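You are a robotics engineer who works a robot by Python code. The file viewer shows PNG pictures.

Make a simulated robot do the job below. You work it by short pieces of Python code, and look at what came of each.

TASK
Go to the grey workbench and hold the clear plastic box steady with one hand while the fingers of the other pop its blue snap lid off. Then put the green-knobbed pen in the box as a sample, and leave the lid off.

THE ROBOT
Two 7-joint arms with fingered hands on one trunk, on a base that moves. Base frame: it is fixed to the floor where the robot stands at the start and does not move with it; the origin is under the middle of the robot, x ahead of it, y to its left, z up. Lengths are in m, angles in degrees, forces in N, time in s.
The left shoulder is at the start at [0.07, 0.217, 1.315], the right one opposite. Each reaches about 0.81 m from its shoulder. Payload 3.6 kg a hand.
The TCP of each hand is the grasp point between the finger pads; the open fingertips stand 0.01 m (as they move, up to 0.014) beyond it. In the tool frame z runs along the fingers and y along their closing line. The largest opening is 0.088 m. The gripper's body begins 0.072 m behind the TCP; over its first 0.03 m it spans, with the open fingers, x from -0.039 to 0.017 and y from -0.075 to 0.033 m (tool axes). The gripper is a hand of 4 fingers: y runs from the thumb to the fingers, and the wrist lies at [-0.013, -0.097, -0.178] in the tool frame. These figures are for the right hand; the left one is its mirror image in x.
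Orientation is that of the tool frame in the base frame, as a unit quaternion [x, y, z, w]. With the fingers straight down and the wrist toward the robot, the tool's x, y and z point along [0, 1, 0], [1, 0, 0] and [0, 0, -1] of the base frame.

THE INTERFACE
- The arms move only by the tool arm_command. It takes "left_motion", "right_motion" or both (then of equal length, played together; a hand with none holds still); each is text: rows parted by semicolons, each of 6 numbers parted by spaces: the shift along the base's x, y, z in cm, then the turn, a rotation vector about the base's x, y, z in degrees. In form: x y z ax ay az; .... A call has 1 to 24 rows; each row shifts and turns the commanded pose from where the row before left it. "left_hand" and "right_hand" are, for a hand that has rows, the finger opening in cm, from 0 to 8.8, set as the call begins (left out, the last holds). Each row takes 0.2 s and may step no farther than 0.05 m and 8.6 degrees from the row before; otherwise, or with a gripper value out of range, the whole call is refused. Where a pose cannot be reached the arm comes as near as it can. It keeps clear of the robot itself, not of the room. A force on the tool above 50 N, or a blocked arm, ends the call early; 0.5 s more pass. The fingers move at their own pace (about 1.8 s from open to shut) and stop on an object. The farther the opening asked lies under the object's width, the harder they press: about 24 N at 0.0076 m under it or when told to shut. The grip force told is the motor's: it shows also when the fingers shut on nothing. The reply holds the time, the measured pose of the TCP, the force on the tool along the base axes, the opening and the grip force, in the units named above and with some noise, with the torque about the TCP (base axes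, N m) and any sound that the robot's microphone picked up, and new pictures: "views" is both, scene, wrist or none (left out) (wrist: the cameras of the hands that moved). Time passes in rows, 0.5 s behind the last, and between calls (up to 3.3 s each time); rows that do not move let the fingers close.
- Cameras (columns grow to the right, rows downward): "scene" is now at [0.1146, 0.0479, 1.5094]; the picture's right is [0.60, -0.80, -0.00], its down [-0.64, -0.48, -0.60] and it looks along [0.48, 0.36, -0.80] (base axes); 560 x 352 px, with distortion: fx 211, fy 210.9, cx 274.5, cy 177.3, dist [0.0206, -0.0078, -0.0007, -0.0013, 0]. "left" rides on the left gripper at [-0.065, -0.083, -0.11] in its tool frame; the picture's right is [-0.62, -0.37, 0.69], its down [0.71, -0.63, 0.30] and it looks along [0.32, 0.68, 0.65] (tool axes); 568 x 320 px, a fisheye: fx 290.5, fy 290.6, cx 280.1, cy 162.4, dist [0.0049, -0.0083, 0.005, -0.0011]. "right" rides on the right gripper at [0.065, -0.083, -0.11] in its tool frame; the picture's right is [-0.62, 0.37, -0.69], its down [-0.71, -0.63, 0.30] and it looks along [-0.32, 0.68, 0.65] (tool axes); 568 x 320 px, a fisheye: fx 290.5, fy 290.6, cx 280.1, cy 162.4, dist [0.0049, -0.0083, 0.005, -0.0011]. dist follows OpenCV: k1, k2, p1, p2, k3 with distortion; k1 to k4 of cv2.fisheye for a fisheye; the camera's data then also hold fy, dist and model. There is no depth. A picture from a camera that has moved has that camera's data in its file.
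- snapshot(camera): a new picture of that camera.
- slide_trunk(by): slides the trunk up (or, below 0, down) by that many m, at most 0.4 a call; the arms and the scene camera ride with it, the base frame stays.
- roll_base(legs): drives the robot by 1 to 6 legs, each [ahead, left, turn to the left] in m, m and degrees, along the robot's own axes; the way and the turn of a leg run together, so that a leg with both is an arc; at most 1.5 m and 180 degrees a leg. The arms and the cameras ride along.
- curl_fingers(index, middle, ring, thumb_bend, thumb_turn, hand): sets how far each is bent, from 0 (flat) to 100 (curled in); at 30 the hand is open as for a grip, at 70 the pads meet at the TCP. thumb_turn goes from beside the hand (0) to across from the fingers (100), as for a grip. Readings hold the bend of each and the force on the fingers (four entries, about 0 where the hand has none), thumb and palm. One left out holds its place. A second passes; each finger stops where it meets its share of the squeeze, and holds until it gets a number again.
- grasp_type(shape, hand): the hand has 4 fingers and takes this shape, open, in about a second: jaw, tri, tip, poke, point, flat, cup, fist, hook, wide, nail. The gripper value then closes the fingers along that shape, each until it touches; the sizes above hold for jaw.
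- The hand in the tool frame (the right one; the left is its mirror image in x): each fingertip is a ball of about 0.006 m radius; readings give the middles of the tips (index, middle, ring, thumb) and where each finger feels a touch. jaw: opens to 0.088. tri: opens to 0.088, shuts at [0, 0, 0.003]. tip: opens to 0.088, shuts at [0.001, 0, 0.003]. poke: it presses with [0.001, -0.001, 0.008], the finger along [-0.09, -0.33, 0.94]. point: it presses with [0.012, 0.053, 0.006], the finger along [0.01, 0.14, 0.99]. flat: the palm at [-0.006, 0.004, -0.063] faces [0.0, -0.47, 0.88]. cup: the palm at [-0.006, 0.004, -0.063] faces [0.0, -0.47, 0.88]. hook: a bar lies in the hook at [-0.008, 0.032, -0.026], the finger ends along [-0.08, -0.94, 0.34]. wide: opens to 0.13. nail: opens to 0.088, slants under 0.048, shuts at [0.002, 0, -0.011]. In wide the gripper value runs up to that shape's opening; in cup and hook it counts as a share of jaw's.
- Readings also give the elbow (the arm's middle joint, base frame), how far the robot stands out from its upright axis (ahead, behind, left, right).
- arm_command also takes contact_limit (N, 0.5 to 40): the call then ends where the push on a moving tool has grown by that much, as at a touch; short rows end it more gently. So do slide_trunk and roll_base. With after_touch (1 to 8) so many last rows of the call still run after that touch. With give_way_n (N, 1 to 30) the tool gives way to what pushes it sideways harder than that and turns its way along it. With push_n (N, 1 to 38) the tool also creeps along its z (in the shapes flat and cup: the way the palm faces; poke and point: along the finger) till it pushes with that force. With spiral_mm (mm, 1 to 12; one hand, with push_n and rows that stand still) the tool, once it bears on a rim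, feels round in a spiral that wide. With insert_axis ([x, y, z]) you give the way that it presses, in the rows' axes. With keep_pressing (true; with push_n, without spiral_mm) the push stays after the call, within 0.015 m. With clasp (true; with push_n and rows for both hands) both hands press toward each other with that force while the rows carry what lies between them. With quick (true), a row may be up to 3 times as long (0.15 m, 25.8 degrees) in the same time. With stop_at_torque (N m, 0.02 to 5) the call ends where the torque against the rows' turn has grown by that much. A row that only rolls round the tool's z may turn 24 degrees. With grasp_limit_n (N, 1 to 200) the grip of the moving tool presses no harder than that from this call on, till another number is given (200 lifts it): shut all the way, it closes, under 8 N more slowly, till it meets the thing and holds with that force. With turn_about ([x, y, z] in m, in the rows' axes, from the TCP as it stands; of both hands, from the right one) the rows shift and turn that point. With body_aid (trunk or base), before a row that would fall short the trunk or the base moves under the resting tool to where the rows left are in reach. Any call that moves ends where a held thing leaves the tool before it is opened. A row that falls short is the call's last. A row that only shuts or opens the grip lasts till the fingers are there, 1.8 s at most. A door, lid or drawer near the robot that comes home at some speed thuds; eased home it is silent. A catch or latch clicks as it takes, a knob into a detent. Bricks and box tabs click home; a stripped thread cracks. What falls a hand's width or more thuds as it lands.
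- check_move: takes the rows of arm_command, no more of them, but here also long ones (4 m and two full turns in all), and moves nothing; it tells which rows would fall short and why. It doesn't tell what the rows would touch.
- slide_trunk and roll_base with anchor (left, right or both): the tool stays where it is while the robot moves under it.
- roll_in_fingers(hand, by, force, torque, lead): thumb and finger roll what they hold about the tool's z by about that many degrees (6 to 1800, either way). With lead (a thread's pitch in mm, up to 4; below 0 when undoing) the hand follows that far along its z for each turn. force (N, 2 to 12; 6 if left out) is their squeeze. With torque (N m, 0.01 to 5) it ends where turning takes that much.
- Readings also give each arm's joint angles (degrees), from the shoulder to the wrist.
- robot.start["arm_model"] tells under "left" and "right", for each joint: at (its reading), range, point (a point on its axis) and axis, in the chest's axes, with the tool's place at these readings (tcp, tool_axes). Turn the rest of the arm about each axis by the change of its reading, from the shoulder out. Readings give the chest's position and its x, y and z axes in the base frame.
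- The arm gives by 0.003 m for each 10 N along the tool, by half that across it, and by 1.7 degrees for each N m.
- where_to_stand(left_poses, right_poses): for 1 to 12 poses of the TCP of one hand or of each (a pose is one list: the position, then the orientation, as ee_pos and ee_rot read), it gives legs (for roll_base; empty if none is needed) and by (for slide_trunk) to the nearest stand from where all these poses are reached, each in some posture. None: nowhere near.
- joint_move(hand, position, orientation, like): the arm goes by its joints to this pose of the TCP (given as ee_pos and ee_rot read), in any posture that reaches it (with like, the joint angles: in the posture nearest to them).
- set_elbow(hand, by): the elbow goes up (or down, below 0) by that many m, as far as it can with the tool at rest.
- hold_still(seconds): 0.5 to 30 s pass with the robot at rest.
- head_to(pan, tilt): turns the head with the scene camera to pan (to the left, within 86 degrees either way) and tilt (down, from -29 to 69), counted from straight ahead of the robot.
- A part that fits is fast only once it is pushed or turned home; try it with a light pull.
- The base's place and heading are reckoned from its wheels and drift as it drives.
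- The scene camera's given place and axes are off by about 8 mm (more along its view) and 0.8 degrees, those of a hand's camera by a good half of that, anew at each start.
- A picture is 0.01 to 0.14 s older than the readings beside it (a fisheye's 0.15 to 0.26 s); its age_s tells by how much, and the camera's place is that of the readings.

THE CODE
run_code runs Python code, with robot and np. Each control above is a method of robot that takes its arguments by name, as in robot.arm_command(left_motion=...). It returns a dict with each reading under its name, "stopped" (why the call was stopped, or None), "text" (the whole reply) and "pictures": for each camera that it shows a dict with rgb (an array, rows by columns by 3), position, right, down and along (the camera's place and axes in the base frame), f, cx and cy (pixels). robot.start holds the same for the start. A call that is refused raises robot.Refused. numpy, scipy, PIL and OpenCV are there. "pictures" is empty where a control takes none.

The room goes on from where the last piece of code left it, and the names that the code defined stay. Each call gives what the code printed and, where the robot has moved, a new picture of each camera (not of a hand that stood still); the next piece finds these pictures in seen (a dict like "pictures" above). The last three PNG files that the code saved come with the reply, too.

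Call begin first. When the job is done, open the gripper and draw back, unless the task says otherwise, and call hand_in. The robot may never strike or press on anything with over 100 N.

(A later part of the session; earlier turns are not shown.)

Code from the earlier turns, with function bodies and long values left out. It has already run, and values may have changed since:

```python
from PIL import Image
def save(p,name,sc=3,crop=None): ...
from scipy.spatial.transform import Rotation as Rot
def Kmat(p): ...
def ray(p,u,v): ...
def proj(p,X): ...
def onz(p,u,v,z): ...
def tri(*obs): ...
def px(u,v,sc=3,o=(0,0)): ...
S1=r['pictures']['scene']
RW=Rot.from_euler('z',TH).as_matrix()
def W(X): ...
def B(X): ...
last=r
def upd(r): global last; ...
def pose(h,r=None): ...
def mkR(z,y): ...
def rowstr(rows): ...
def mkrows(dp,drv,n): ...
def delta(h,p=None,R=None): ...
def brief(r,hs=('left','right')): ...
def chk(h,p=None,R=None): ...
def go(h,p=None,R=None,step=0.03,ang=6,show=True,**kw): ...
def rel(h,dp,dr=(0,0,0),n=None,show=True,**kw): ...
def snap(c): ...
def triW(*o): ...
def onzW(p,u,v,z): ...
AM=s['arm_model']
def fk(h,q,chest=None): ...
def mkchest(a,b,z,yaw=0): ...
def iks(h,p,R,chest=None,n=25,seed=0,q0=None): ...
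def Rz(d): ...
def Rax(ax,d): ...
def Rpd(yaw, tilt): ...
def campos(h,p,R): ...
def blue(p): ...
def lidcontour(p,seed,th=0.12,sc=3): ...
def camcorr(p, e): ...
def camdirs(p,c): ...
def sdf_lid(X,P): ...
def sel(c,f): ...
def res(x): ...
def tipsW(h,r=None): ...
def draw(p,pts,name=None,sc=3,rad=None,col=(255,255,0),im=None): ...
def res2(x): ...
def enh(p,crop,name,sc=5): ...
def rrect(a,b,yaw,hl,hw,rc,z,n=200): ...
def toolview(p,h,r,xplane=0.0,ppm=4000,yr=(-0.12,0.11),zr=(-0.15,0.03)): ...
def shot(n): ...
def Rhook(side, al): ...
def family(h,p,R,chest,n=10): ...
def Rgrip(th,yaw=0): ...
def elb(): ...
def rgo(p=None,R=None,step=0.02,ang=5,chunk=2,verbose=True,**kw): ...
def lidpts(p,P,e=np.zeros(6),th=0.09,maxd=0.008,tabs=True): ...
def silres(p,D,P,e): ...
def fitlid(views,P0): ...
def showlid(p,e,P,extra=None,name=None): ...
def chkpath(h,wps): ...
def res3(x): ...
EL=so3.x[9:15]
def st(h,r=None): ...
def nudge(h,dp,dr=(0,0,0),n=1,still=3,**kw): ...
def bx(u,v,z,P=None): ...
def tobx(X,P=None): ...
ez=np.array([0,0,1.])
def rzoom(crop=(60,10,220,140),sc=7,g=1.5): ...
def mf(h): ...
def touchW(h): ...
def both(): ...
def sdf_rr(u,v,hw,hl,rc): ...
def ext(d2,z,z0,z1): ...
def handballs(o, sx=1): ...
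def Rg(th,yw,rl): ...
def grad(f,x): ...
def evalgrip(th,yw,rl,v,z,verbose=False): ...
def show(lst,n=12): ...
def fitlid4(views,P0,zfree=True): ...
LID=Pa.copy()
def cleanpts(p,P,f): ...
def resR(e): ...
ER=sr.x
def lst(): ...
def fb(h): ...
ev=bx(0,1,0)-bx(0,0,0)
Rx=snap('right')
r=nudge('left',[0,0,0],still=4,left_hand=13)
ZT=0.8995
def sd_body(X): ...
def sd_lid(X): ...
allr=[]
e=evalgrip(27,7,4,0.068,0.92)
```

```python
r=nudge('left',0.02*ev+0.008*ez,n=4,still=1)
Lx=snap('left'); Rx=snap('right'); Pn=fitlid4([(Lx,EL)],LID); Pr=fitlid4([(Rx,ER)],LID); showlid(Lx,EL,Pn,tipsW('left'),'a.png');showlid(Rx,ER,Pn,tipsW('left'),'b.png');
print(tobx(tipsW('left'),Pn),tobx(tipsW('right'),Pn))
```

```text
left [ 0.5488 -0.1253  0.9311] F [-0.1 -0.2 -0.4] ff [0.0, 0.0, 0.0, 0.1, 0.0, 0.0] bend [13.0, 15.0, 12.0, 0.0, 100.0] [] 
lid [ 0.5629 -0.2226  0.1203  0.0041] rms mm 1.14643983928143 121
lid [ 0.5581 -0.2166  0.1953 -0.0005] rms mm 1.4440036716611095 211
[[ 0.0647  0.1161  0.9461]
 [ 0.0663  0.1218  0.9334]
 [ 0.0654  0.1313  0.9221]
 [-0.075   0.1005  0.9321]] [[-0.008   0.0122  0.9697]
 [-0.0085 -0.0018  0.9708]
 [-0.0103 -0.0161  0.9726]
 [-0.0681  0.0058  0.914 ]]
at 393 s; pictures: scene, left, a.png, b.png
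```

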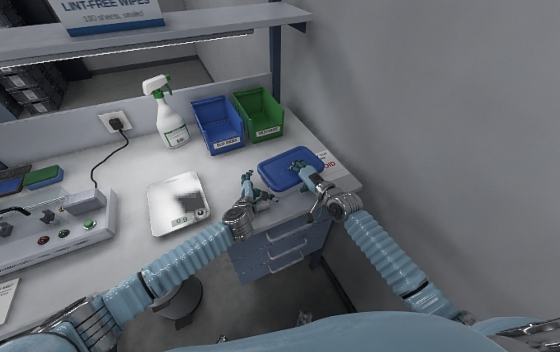

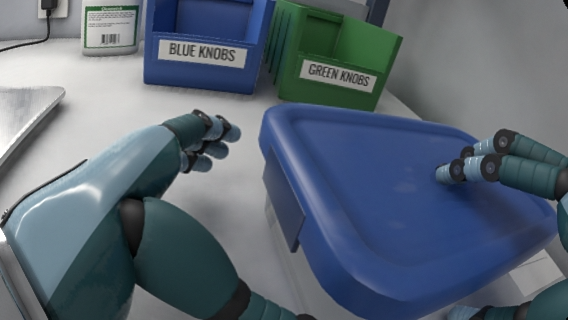

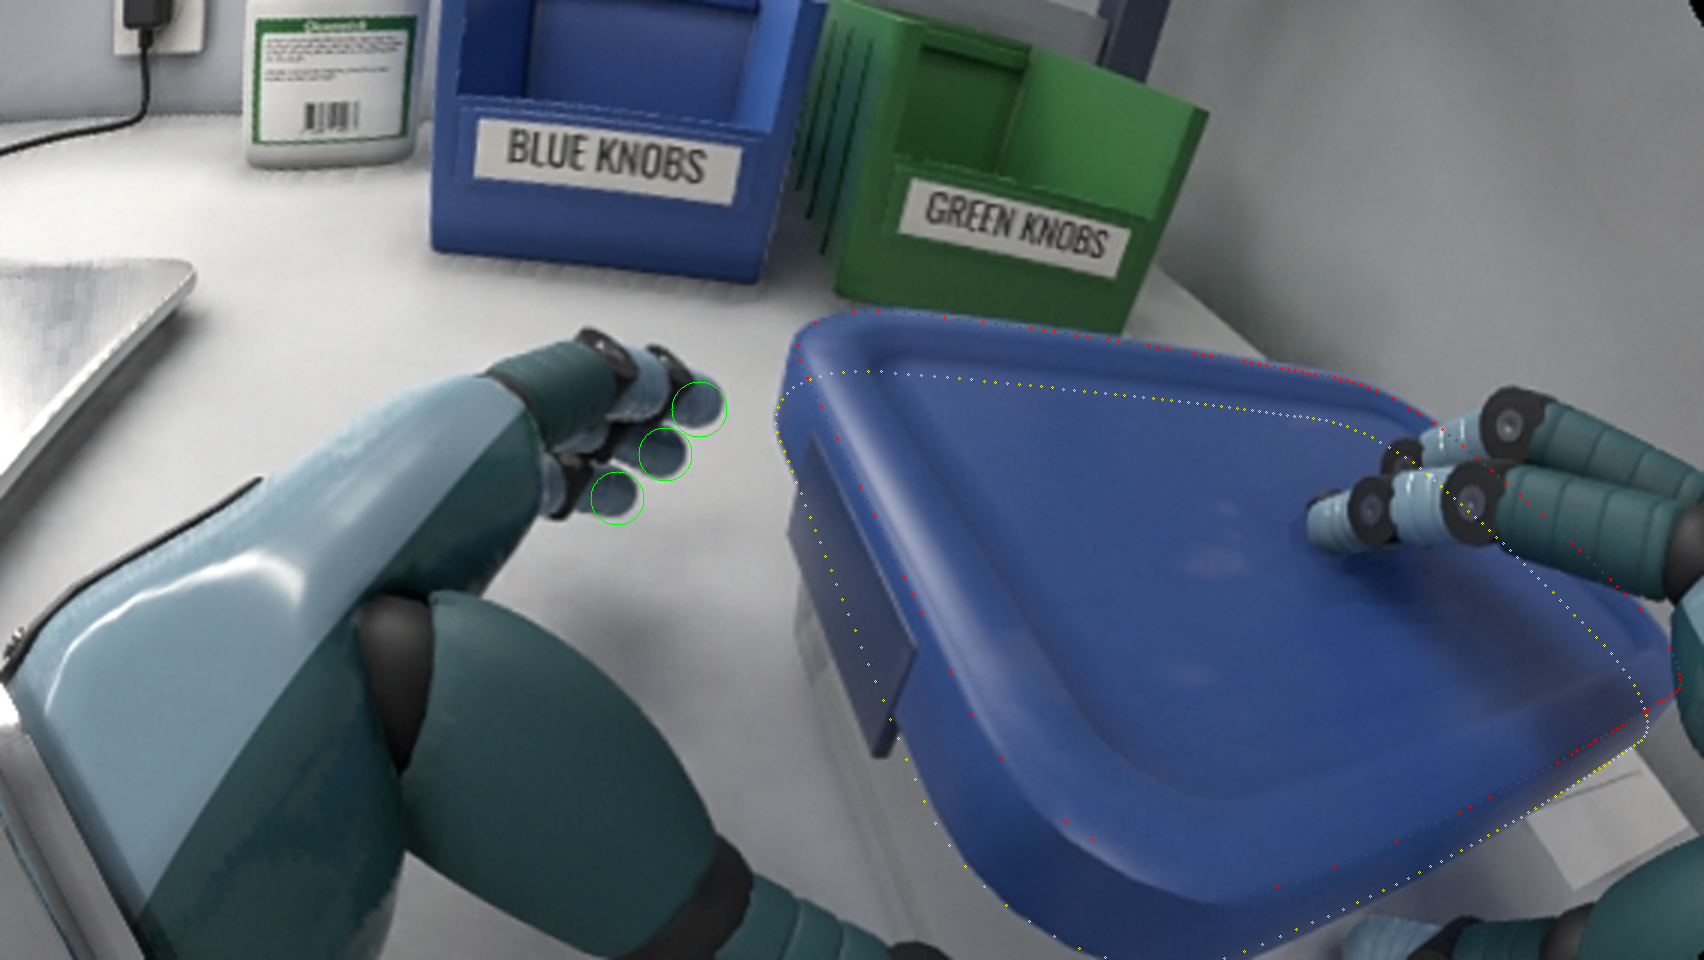

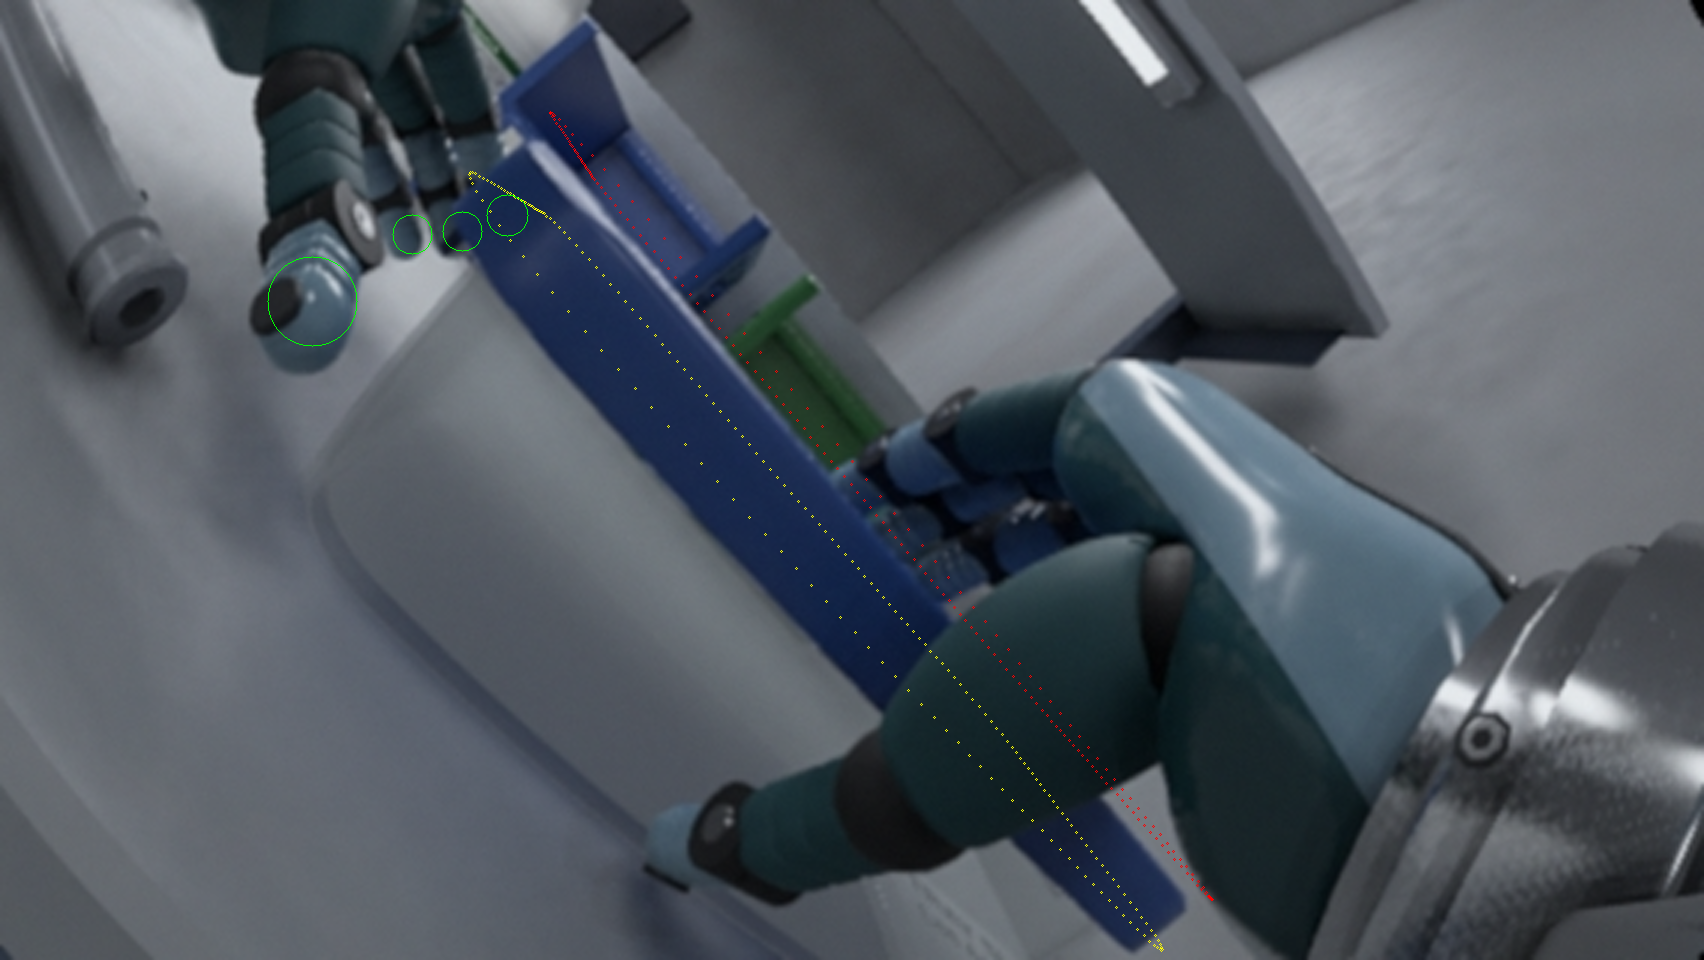

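```python
cR=camcorr(Rx,ER); cL=camcorr(Lx,EL)
pts=np.array([onzW(cR,*px(*uv),0.902) for uv in[(380,612),(500,722),(640,836),(780,950)]]); print(pts, np.arctan2(-(pts[0,0]-pts[-1,0]),pts[0,1]-pts[-1,1]))
for z in(0.961,0.964):
    a,b=onzW(cL,*px(813,435),z),onzW(cL,*px(917,650),z); print(a,b,np.arctan2(a[1]-b[1],a[0]-b[0]),np.linalg.norm(a-b))
for z in(0.941,0.944):
    a,b=onzW(cL,*px(788,538),z),onzW(cL,*px(873,757),z); print(a,b,np.arctan2(a[1]-b[1],a[0]-b[0]),np.linalg.norm(a-b))
Sx=snap('scene'); ts=np.arange(0.1,0.9,0.001)
Ps=fitlid4([(Sx,np.zeros(6))],np.r_[0.553,-0.22,0.15,LID[3:]]); im=showlid(Sx,np.zeros(6),Ps); Image.fromarray(im[350:750,650:1150]).resize((1250,1000)).save('a.png')
P0s=fitlid4([(S1,np.zeros(6))],np.r_[0.54,-0.245,0.0,LID[3:]])
r=upd(robot.hold_still(seconds=0.5))
```

```text
[[ 0.4958 -0.1655  0.902 ]
 [ 0.5005 -0.1909  0.902 ]
 [ 0.5065 -0.2226  0.902 ]
 [ 0.5087 -0.2593  0.902 ]] 0.1370796852633202
[ 0.5822 -0.117   0.961 ] [ 0.5303 -0.1242  0.961 ] 0.13832188127983155 0.05233492250891328
[ 0.577  -0.1157  0.964 ] [ 0.5273 -0.1227  0.964 ] 0.13832188127983122 0.050239239441280344
[ 0.5783 -0.116   0.941 ] [ 0.5283 -0.123   0.941 ] 0.13844625229646437 0.05053878928960171
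[ 0.5744 -0.115   0.944 ] [ 0.5259 -0.1218  0.944 ] 0.13844625229646454 0.04894145184475725
lid [ 0.5625 -0.2338  0.1194 -0.    ] rms mm 1.2490448612579637 40
lid [ 0.5464 -0.2503  0.0033  0.0029] rms mm 1.0563926312805731 45
at 393 s; pictures: scene, a.png
```

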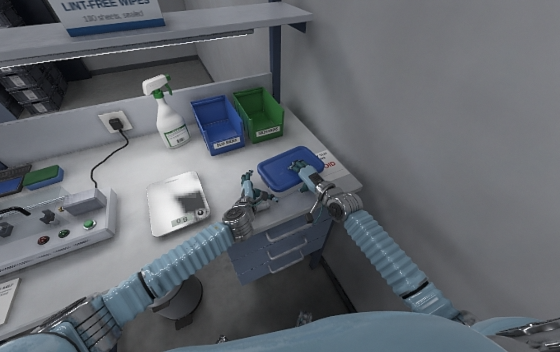

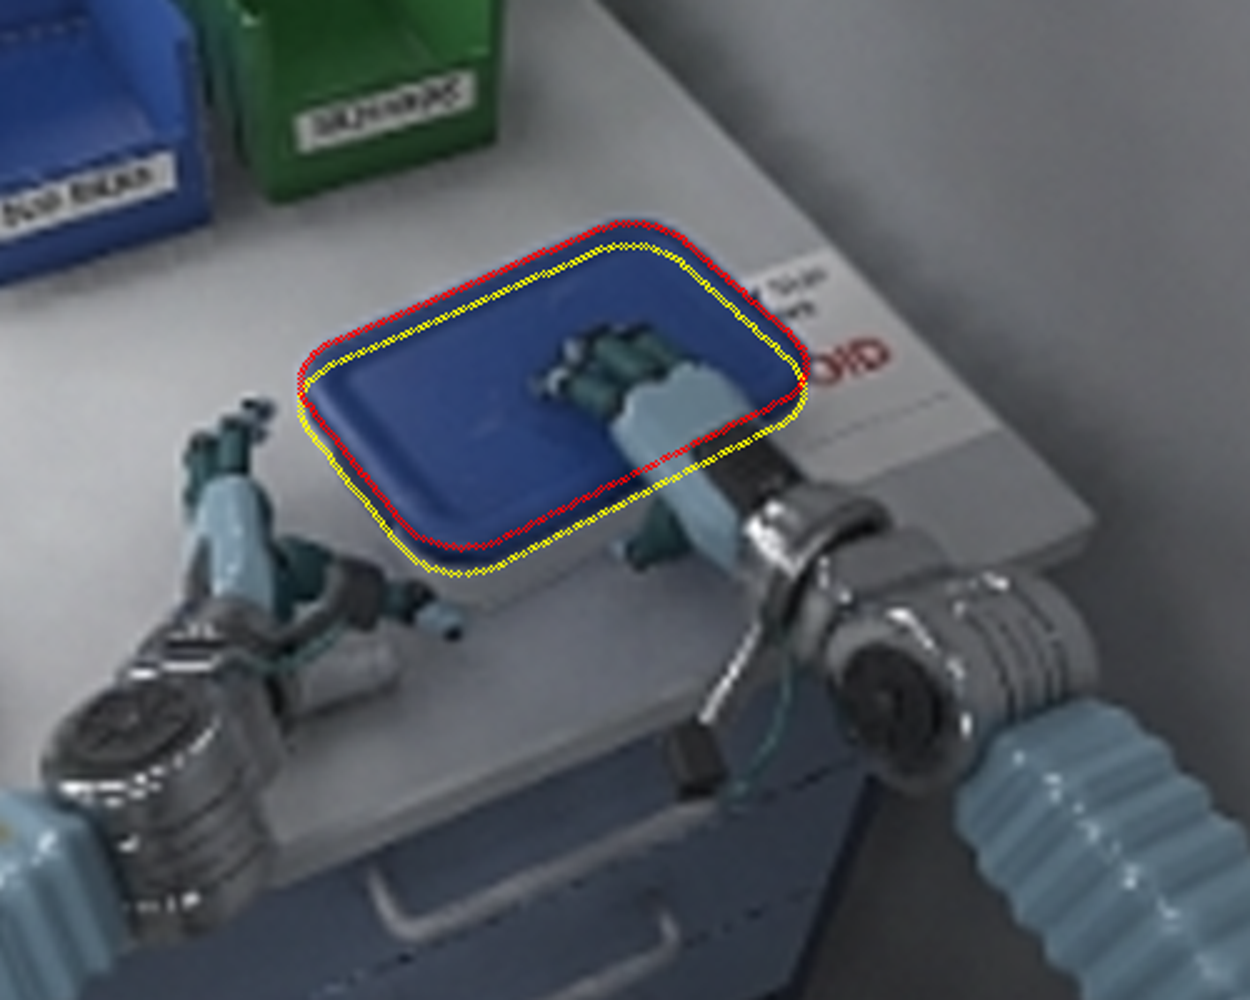

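```python
LID[:3]=[0.5655,-0.223,0.137]; yaw=np.degrees(LID[2]); ev=bx(0,1,0)-bx(0,0,0); eu=bx(1,0,0)-bx(0,0,0)
def axis6(h,q):
    m=AM[h]; R=np.eye(3)
    for i in range(5):
        ax=np.array(m['axis'][i]); R=R@Rot.from_rotvec(ax/np.linalg.norm(ax)*np.radians(q[i]-m['at'][i])).as_matrix()
    return RW.T@np.array(last['chest axes']).T@R@np.array(m['axis'][5])
im=None
for h in('left','right'):
    q=last[h+'_joint angles']; w=fk(h,q)[2][5]; a6=axis6(h,q); print(h,q,w,a6)
    e1=np.cross(a6,[0,0,1.]); e1/=np.linalg.norm(e1); e2=np.cross(a6,e1); tt=np.linspace(0,2*np.pi,60)
    for sgn in(-1,1):
        im=draw(Sx,w+sgn*0.045*a6+0.036*(np.outer(np.cos(tt),e1)+np.outer(np.sin(tt),e2)),im=im,col=(255,255,0) if sgn>0 else (255,0,0))
Image.fromarray(im[400:800,600:1200]).resize((1500,1000)).save('a.png')
for th,yw,rl in[(21,2.5,2),(23,3,2),(21,3,0)]:
    R=Rz(yaw)@Rg(th,yw,rl); p=bx(0.001,0.068,0.923)
    o=iks('left',p,R,n=1,q0=last['left_joint angles'])[0]; a6=axis6('left',o[0]); print(th,yw,rl,o,a6, 'lowest',o[2][2]-0.045*abs(a6[2])-0.036*np.sqrt(1-a6[2]**2))
r=upd(robot.hold_still(seconds=0.5))
```

```text
left [32.9, 22.2, -66.3, 87.7, -28.6, -38.8, 145.8] [0.4098 0.0087 0.993 ] [-0.3925 -0.0276 -0.9193]
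right [0.4, 25.9, -15.6, 101.2, 40.6, -14.4, -16.2] [ 0.3322 -0.2593  1.009 ] [ 0.0781 -0.9606 -0.2671]
Traceback (most recent call last):
  File "code69", line 17, in <module>
    o=iks('left',p,R,n=1,q0=last['left_joint angles'])[0]; a6=axis6('left',o[0]); print(th,yw,rl,o,a6, 'lowest',o[2][2]-0.045*abs(a6[2])-0.036*np.sqrt(1-a6[2]**2))
      ~~~~~~~~~~~~~~~~~~~~~~~~~~~~~~~~~~~~~~~~~~~~~~~~^^^
IndexError: list index out of range
at 393 s; pictures: a.png
```

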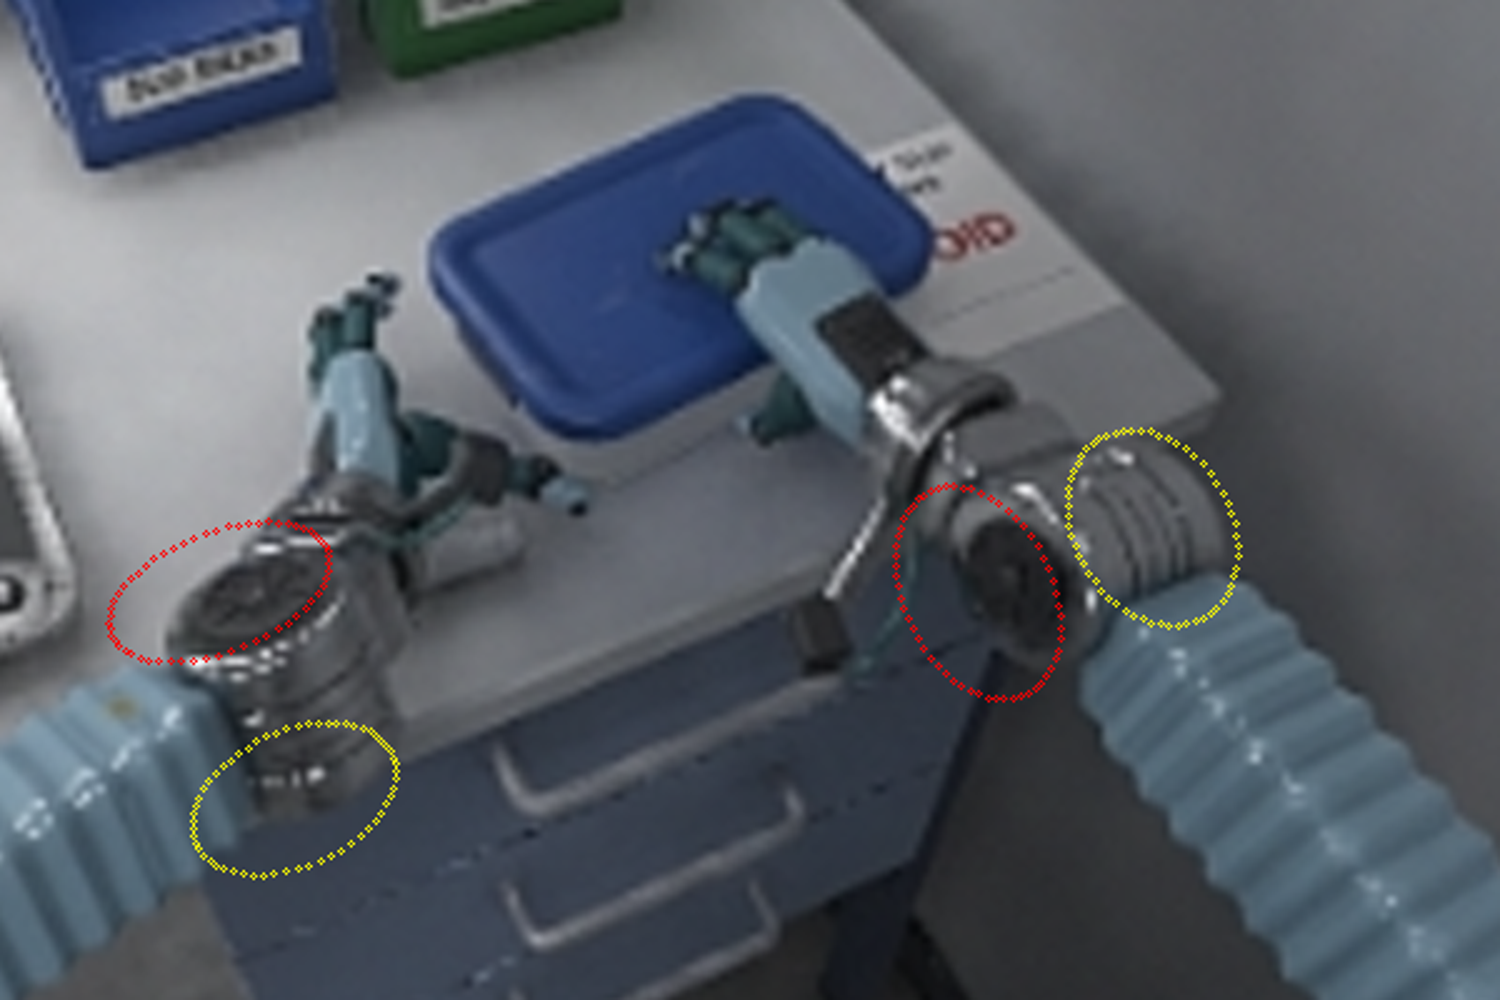

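```python
RG=Rz(yaw)@Rg(21,2.5,2); pG=bx(0.001,0.068,0.923)
chkpath('left',[(pG-0.04*RG[:,2]+0.004*ez,RG),(pG,RG)])
r=go('left',pG-0.04*RG[:,2]+0.004*ez,RG,step=0.005,ang=2)
for i in range(5):
    r=nudge('right',[0,0,-0.003],n=2,still=1)
    if W(r['right_wrist_force'])[2]>13: break
r=go('left',pG-0.02*RG[:,2],RG,step=0.005,ang=2,show=False); st('left'); lst()
for i in range(7):
    if (tobx(pose('left')[0])[0,1]<0.0695) or max(last['left_finger forces'])>0.6: break
    r=nudge('left',0.003*RG[:,2],n=1,still=2); lst()
print(touchW('left'),tobx(pose('left')[0]),tobx(tipsW('left')),r['left_joint angles'])
save(snap('right'),'a.png',5,(20,0,300,240))
```

```text
every row is in reach
left fingertips at the last pose, as now bent (base frame): [[0.599, 0.225, 0.935], [0.597, 0.229, 0.922], [0.591, 0.236, 0.91], [0.493, 0.132, 0.927]]
left p [ 0.5523 -0.118   0.9407] z [ 0.17 -0.92 -0.36] y [0.99 0.17 0.03] F [ 0.1 -0.1  0.3] open 0.1296 grip 0.1 ff [0.0, 0.0, 0.0, 0.0, 0.0, 0.0]
    q [31.9, 25.4, -63.8, 88.5, -28.9, -28.8, 149.6] elb [0.295 0.322 1.052] bend [13.0, 15.0, 12.0, 0.0, 100.0]
   > right_touch: [[0.0053, 0.038, 0.0073], [-0.0104, 0.038, 0.0072], -, -]
   > left joints allow a turn about the tool's z of: [10.0, -150.0]
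   > stops so far: 1
right [ 0.5222 -0.2217  0.9434] F [ 0.5 -0.3  5.5] ff [2.8, 2.3, 0.1, 0.1, 0.0, 0.0] bend [38.0, 38.0, 38.0, 37.0, 99.0] [] 
right [ 0.5224 -0.2217  0.943 ] F [-1.  -0.2  7.6] ff [4.3, 3.6, 0.0, 0.0, 0.1, 0.0] bend [38.0, 38.0, 38.0, 37.0, 99.0] [] 
right [ 0.522  -0.2202  0.9424] F [-0.9  0.   9.9] ff [5.5, 4.7, 0.1, 0.0, 0.0, 0.0] bend [37.0, 37.0, 38.0, 37.0, 99.0] [] 
right [ 0.5214 -0.2214  0.9415] F [ 2.1 -0.2 12.8] ff [5.2, 7.8, 0.2, 0.0, 0.1, 0.1] bend [38.0, 37.0, 38.0, 37.0, 99.0] [] 
right [ 0.5214 -0.2211  0.9416] F [ 0.1  0.1 17.1] ff [8.3, 8.3, 0.0, 0.0, 0.0, 0.0] bend [38.0, 37.0, 38.0, 37.0, 99.0] [] 
left [ 0.5548 -0.1387  0.9292] F [ 0.8 -0.1  0.3] ff [0.0, 0.0, 0.1, 0.0, 0.0, 0.0] bend [13.0, 15.0, 12.0, 0.0, 100.0] [] 
   F [ 0.8 -0.1  0.3] open 0.1296 grip 0.0 idx [0.07   0.0969 0.9406] thumb [-0.071   0.0951  0.9318]
left [ 0.5548 -0.1407  0.9275] F [ 0.4  0.1 -0.7] ff [0.1, 0.1, 0.0, 0.1, 0.1, 0.1] bend [13.0, 15.0, 12.0, 0.0, 100.0] [] 
   F [ 0.1  0.2 -0. ] open 0.1296 grip 0.1 idx [0.0697 0.0949 0.9387] thumb [-0.0713  0.0931  0.9302]
left [ 0.5558 -0.143   0.9253] F [ 0.  -0.4  0.9] ff [0.1, 0.0, 0.0, 0.0, 0.0, 0.0] bend [13.0, 15.0, 12.0, 0.0, 100.0] [] 
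   F [-0.2 -0.2 -0. ] open 0.1296 grip 0.0 idx [0.0704 0.0925 0.9365] thumb [-0.0706  0.0907  0.928 ]
left [ 0.5578 -0.146   0.924 ] F [-0.7 -0.4 -0.3] ff [0.1, 0.0, 0.1, 0.2, 0.0, 0.1] bend [13.0, 15.0, 12.0, 0.0, 100.0] [] 
   F [ 0.1 -0.2  0.2] open 0.1296 grip 0.1 idx [0.072  0.0893 0.9352] thumb [-0.069   0.0875  0.9267]
left [ 0.5574 -0.1489  0.9229] F [-0.3 -0.6  0.6] ff [0.0, 0.0, 0.0, 0.0, 0.1, 0.1] bend [13.0, 15.0, 12.0, 0.0, 100.0] [] 
   F [ 0.3 -0.3 -0.1] open 0.1296 grip 0.1 idx [0.0712 0.0865 0.9341] thumb [-0.0699  0.0846  0.9256]
left [ 0.5572 -0.1516  0.923 ] F [0.4 0.3 0.3] ff [0.0, 0.0, 0.1, 0.1, 0.1, 0.0] bend [13.0, 15.0, 12.0, 0.0, 100.0] [] 
   F [ 0.2 -0.3 -0.2] open 0.1296 grip 0.0 idx [0.0706 0.0838 0.9344] thumb [-0.0704  0.082   0.9256]
left [ 0.5589 -0.1524  0.9216] F [-1.1  2.3  1.7] ff [0.0, 0.1, 0.1, 0.0, 1.8, 0.1] bend [13.0, 15.0, 12.0, 0.0, 100.0] [] 
   F [-1.1  1.1  1.8] open 0.1297 grip 0.0 idx [0.0722 0.0827 0.9328] thumb [-0.0689  0.0811  0.9244]
[None, None, None, (array([-0.0481,  0.086 ,  0.9287]), array([0.0208, 0.0049, 0.0043]))] [[0.0031 0.0709 0.9216]] [[ 0.0722  0.0827  0.9328]
 [ 0.0738  0.0869  0.9195]
 [ 0.0735  0.0953  0.9073]
 [-0.0689  0.0811  0.9244]] [30.3, 14.9, -59.5, 76.3, -34.8, -23.9, 149.0]
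at 408 s; pictures: scene, left, a.png
```

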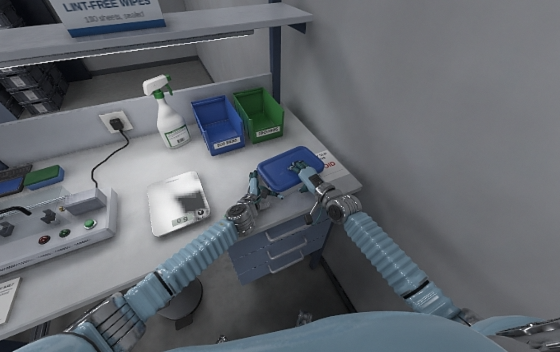

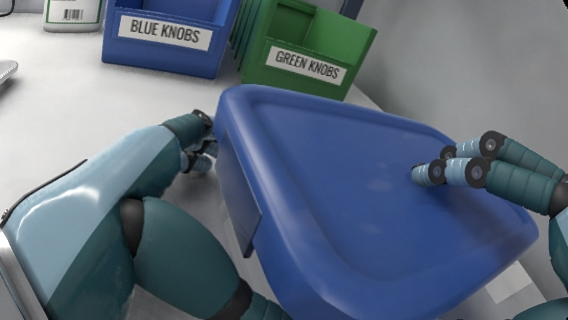

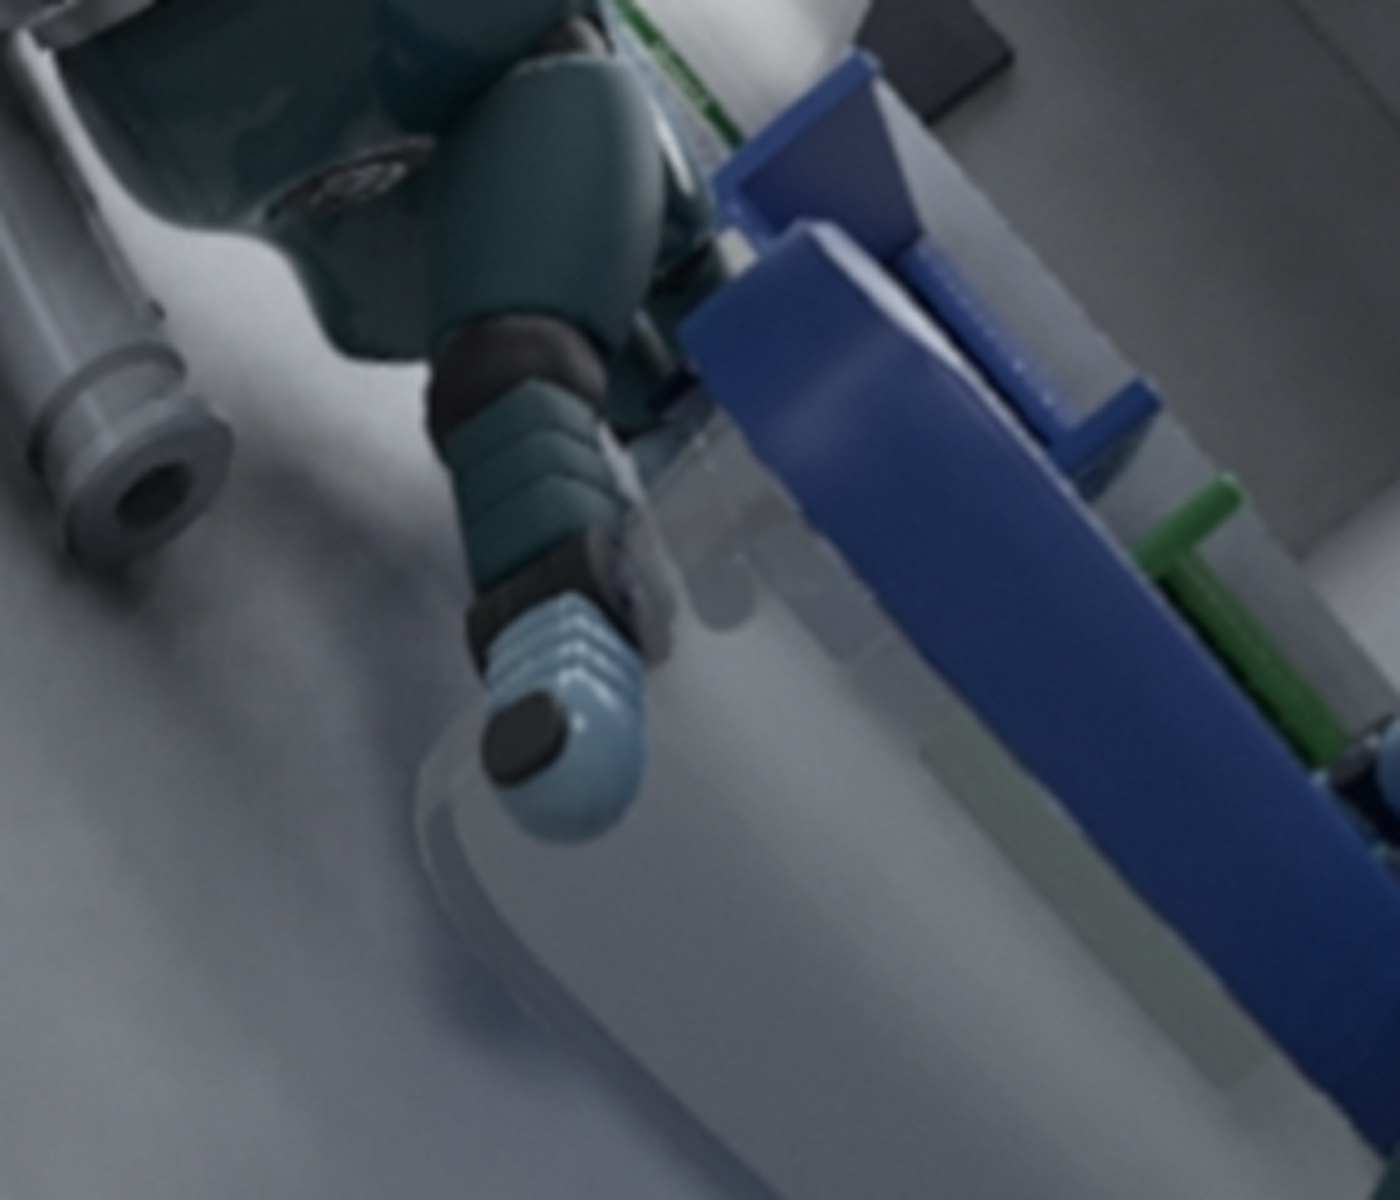

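```python
r=nudge('left',-0.004*eu-0.003*ev,n=3,still=2); lst(); print(touchW('left'))
for op in(12.2,11.6,11.0,10.0):
    r=nudge('left',[0,0,0],still=5,left_hand=op); lst(); print(touchW('left')); print('   R',fb('right'),'L',fb('left'))
r=upd(robot.hold_still(seconds=3)); st('left'); lst(); print(touchW('left')); print(tobx(tipsW('left')))
save(snap('right'),'a.png',5,(20,0,300,240))
```

```text
left [ 0.5553 -0.1568  0.9209] F [-0.3  0.1  1.2] ff [0.1, 0.0, 0.0, 0.0, 0.4, 0.1] bend [13.0, 15.0, 12.0, 0.0, 100.0] [] 
   F [-0.4  0.6  0.8] open 0.1297 grip 0.0 idx [0.0681 0.079  0.932 ] thumb [-0.0728  0.0786  0.9233]
[None, None, None, (array([-0.0518,  0.0813,  0.9279]), array([0.021 , 0.0027, 0.0046]))]
left [ 0.5556 -0.1571  0.9211] F [0.7 0.7 1.7] ff [0.2, 0.0, 0.5, 0.0, 0.9, 0.0] bend [18.0, 19.0, 21.0, 0.0, 100.0] [] 
   F [-1.6  0.7  1.1] open 0.1199 grip 0.8 idx [0.0633 0.074  0.9307] thumb [-0.0663  0.0723  0.9221]
[None, None, (array([0.0595, 0.0829, 0.8994]), array([-0.0013,  0.    , -0.0042])), (array([-0.0503,  0.0815,  0.9273]), array([0.0161, 0.0093, 0.0052]))]
   R [ 1.5 -0.7 17.3] L [-1.5  1.   1.1]
left [ 0.5551 -0.1569  0.9213] F [-0.3  0.5  2.9] ff [1.4, 0.0, 0.9, 0.1, 1.5, 0.1] bend [19.0, 21.0, 23.0, 0.0, 100.0] [] 
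   F [-1.   1.3  1. ] open 0.1166 grip 1.1 idx [0.0625 0.0746 0.9307] thumb [-0.0658  0.0722  0.9209]
[(array([0.0591, 0.0715, 0.9304]), array([-0.0034, -0.0031, -0.0003])), None, (array([0.0607, 0.0813, 0.8984]), array([ 0.0022, -0.0014, -0.0053])), (array([-0.0592,  0.0723,  0.9236]), array([0.0066, 0.0001, 0.0027]))]
   R [ 1.2 -0.9 17.6] L [-0.9  1.4  1. ]
left [ 0.5537 -0.1563  0.9218] F [-2.6  2.8  1.1] ff [2.7, 0.0, 1.0, 0.1, 4.1, 0.0] bend [19.0, 21.0, 22.0, 0.0, 100.0] [] 
   F [-1.6  2.   1.4] open 0.1147 grip 4.7 idx [0.0605 0.0745 0.9307] thumb [-0.0665  0.0719  0.9208]
[(array([0.0584, 0.0724, 0.9316]), array([-0.0021, -0.0021,  0.0009])), None, (array([0.0585, 0.0815, 0.8994]), array([ 0.0009, -0.0013, -0.0041])), (array([-0.0613,  0.0721,  0.9218]), array([0.0053, 0.0002, 0.001 ]))]
   R [ 1.3 -1.1 17.3] L [-1.3  2.2  1.4]
left [ 0.5537 -0.1563  0.9218] F [-1.8  2.7  0.9] ff [2.6, 0.0, 1.1, 0.0, 4.0, 0.1] bend [19.0, 21.0, 23.0, 0.0, 100.0] [] 
   F [-1.6  2.5  0.9] open 0.1146 grip 4.8 idx [0.0605 0.0745 0.9307] thumb [-0.0665  0.0719  0.9208]
[(array([0.0584, 0.0721, 0.9318]), array([-0.0021, -0.0024,  0.0011])), None, (array([0.0583, 0.0811, 0.8983]), array([ 0.0007, -0.0016, -0.0052])), (array([-0.0614,  0.0731,  0.9225]), array([0.0051, 0.0012, 0.0017]))]
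   R [ 1.7 -0.9 17.4] L [-1.2  2.6  0.9]
left [ 0.5538 -0.1563  0.9216] F [-2.4  3.1  1.3] ff [3.3, 0.0, 1.5, 0.0, 4.4, 0.0] bend [20.0, 21.0, 23.0, 0.0, 100.0] [] 
   F [-1.5  2.4  1.3] open 0.1158 grip 5.1 idx [0.0606 0.0747 0.9304] thumb [-0.0664  0.0718  0.9207]
[(array([0.0586, 0.073 , 0.9312]), array([-0.0021, -0.0016,  0.0007])), None, (array([0.0601, 0.081 , 0.9001]), array([ 0.0022, -0.0015, -0.0037])), (array([-0.0609,  0.0722,  0.9228]), array([0.0055, 0.0004, 0.0021]))]
[[ 0.0606  0.0747  0.9304]
 [ 0.0607  0.0777  0.9169]
 [ 0.0579  0.0825  0.9038]
 [-0.0664  0.0718  0.9207]]
at 419 s; pictures: scene, left, a.png
```

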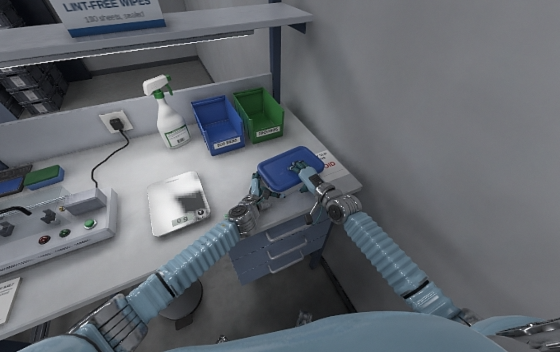

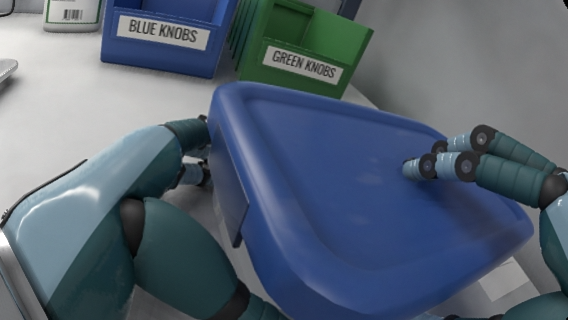

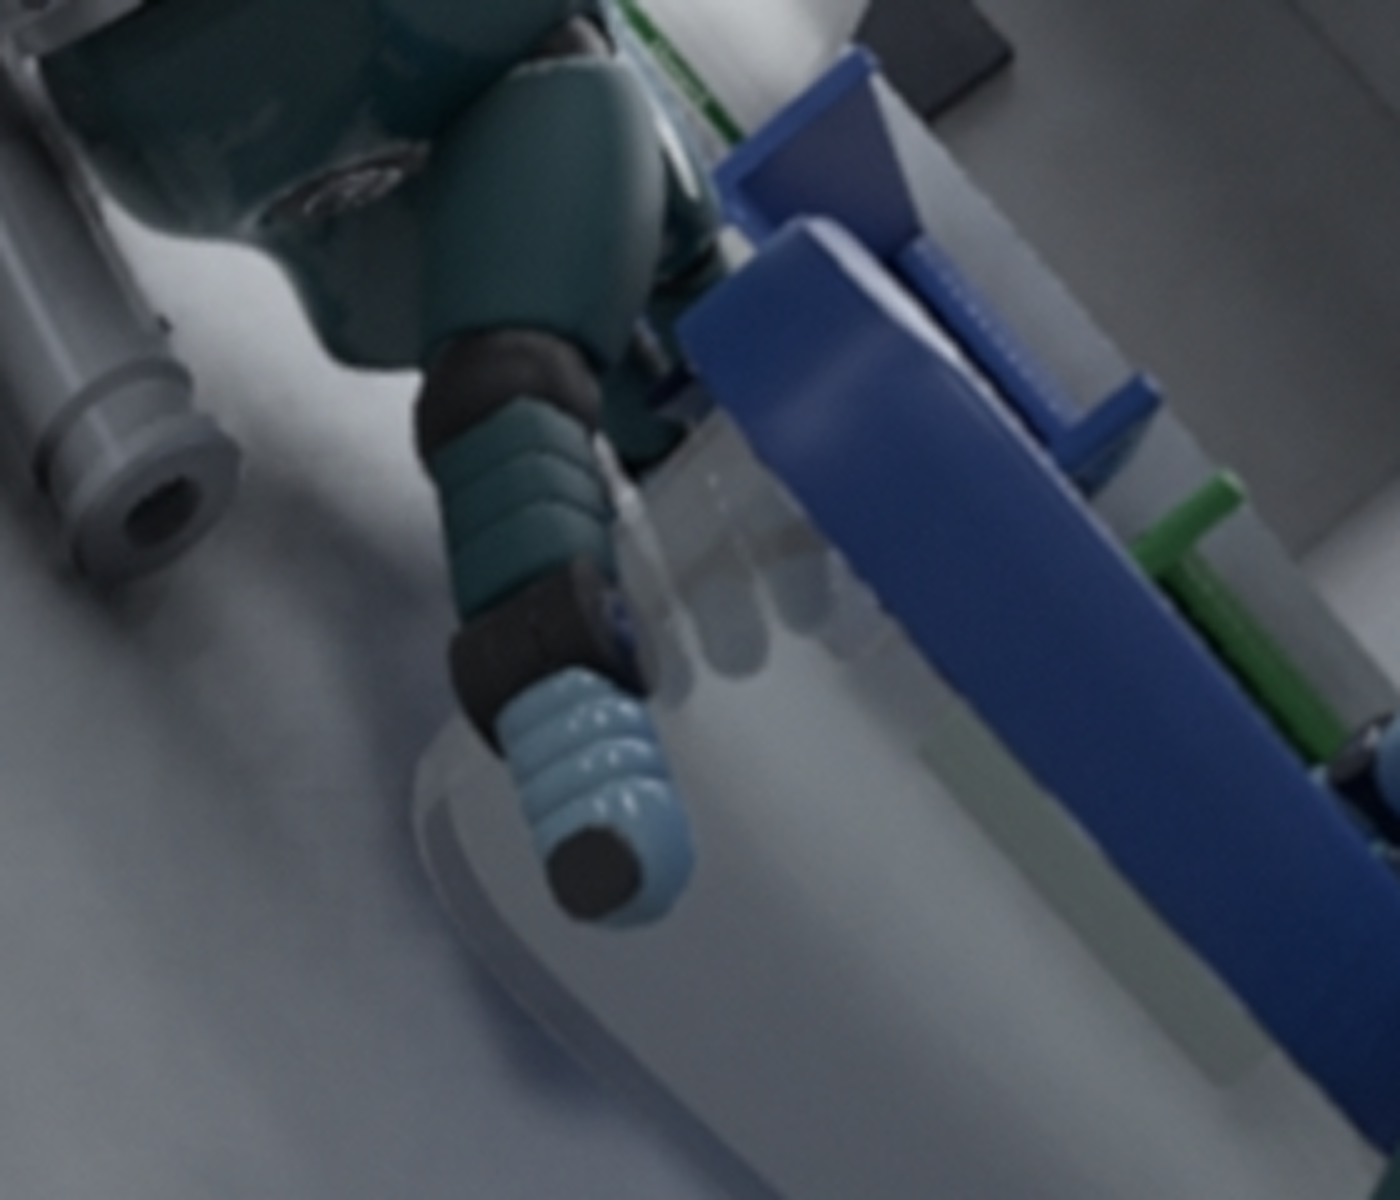

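```python
r=nudge('left',[0,0,0],still=4,left_hand=12.4)
p,R=pose('left'); piv=tipsW('left')[3]
Rt=Rz(-2.5); dp=(piv+Rt@(p-piv))-p+0.003*ez-0.001*ev-0.001*eu
r=nudge('left',dp,(0,0,-2.5),n=4,still=2); lst(); print(touchW('left'))
for op in(11.8,11.0,10.0):
    r=nudge('left',[0,0,0],still=5,left_hand=op); lst(); print(touchW('left')); print('   R',fb('right'),'L',fb('left'))
r=upd(robot.hold_still(seconds=2)); st('left'); lst(); print(touchW('left')); print(tobx(tipsW('left')))
save(snap('right'),'a.png',5,(20,0,300,240))
```

```text
left [ 0.5536 -0.1576  0.9209] F [ 0.4 -0.3  0.5] ff [0.0, 0.0, 0.1, 0.0, 0.3, 0.0] bend [17.0, 19.0, 19.0, 0.0, 100.0] [] 
left [ 0.5543 -0.1592  0.9239] F [-0.4  2.6 -3.1] ff [3.7, 0.0, 0.0, 0.0, 0.7, 0.0] bend [17.0, 19.0, 19.0, 0.0, 100.0] [] 
   F [-0.4  2.7 -2.8] open 0.1239 grip 0.1 idx [0.0631 0.0724 0.9339] thumb [-0.0705  0.0743  0.9243]
[(array([0.0386, 0.1046, 0.9532]), array([-0.0244,  0.0322,  0.0193])), None, None, (array([-0.0522,  0.0817,  0.9303]), array([0.0183, 0.0074, 0.006 ]))]
left [ 0.5543 -0.1588  0.9241] F [-1.8  4.8  0.1] ff [4.4, 0.6, 0.0, 0.1, 3.8, 0.0] bend [17.0, 21.0, 22.0, 0.0, 100.0] [] 
   F [-1.1  3.8 -0.4] open 0.1201 grip 4.6 idx [0.0636 0.0719 0.9332] thumb [-0.0675  0.0729  0.9241]
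[(array([0.039 , 0.1043, 0.9531]), array([-0.0246,  0.0324,  0.0199])), (array([0.0577, 0.072 , 0.9189]), array([-0.0037, -0.0023, -0.0005])), None, (array([-0.0606,  0.0729,  0.9264]), array([0.0069, 0.    , 0.0023]))]
   R [ 0.5 -1.3 17.6] L [-0.6  3.9 -0.4]
left [ 0.5541 -0.1587  0.9242] F [-0.2  3.6 -1. ] ff [5.0, 1.2, 0.0, 0.0, 3.7, 0.1] bend [17.0, 21.0, 22.0, 0.0, 100.0] [] 
   F [-1.   3.7 -0.3] open 0.1177 grip 5.3 idx [0.0635 0.072  0.9333] thumb [-0.0665  0.0724  0.9241]
[(array([0.0386, 0.104 , 0.9531]), array([-0.0249,  0.0319,  0.0198])), (array([0.0577, 0.0718, 0.9197]), array([-0.0036, -0.0025,  0.0002])), None, (array([-0.0602,  0.0724,  0.9254]), array([ 0.0063, -0.0001,  0.0013]))]
   R [ 0.1 -0.8 17.4] L [-0.5  3.9 -0.3]
left [ 0.5541 -0.1587  0.9242] F [-0.7  4.4 -0.2] ff [4.7, 1.1, 0.0, 0.0, 3.6, 0.1] bend [17.0, 21.0, 22.0, 0.0, 100.0] [] 
   F [-1.   4.  -0.1] open 0.1177 grip 5.1 idx [0.0635 0.072  0.9333] thumb [-0.0665  0.0724  0.9241]
[(array([0.0392, 0.1052, 0.9525]), array([-0.0243,  0.0332,  0.0192])), (array([0.0581, 0.0722, 0.9201]), array([-0.0032, -0.0022,  0.0006])), None, (array([-0.0607,  0.0741,  0.9252]), array([0.0058, 0.0016, 0.0011]))]
   R [ 0.8 -1.5 17.5] L [-0.5  4.1 -0.1]
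left [ 0.5542 -0.1587  0.9242] F [0.3 4.3 0. ] ff [4.9, 1.5, 0.1, 0.0, 3.8, 0.0] bend [17.0, 21.0, 23.0, 0.0, 100.0] [] 
   F [-0.6  3.7  0.1] open 0.1177 grip 5.0 idx [0.0636 0.0721 0.9333] thumb [-0.0664  0.0724  0.9241]
[(array([0.0394, 0.1051, 0.9532]), array([-0.0242,  0.033 ,  0.0199])), (array([0.0581, 0.0717, 0.9194]), array([-0.004 , -0.0027,  0.0013])), None, (array([-0.0606,  0.0736,  0.9253]), array([0.0058, 0.0012, 0.0012]))]
[[ 0.0636  0.0721  0.9333]
 [ 0.0621  0.0743  0.9181]
 [ 0.0584  0.0779  0.9062]
 [-0.0664  0.0724  0.9241]]
at 430 s; pictures: scene, a.png
```

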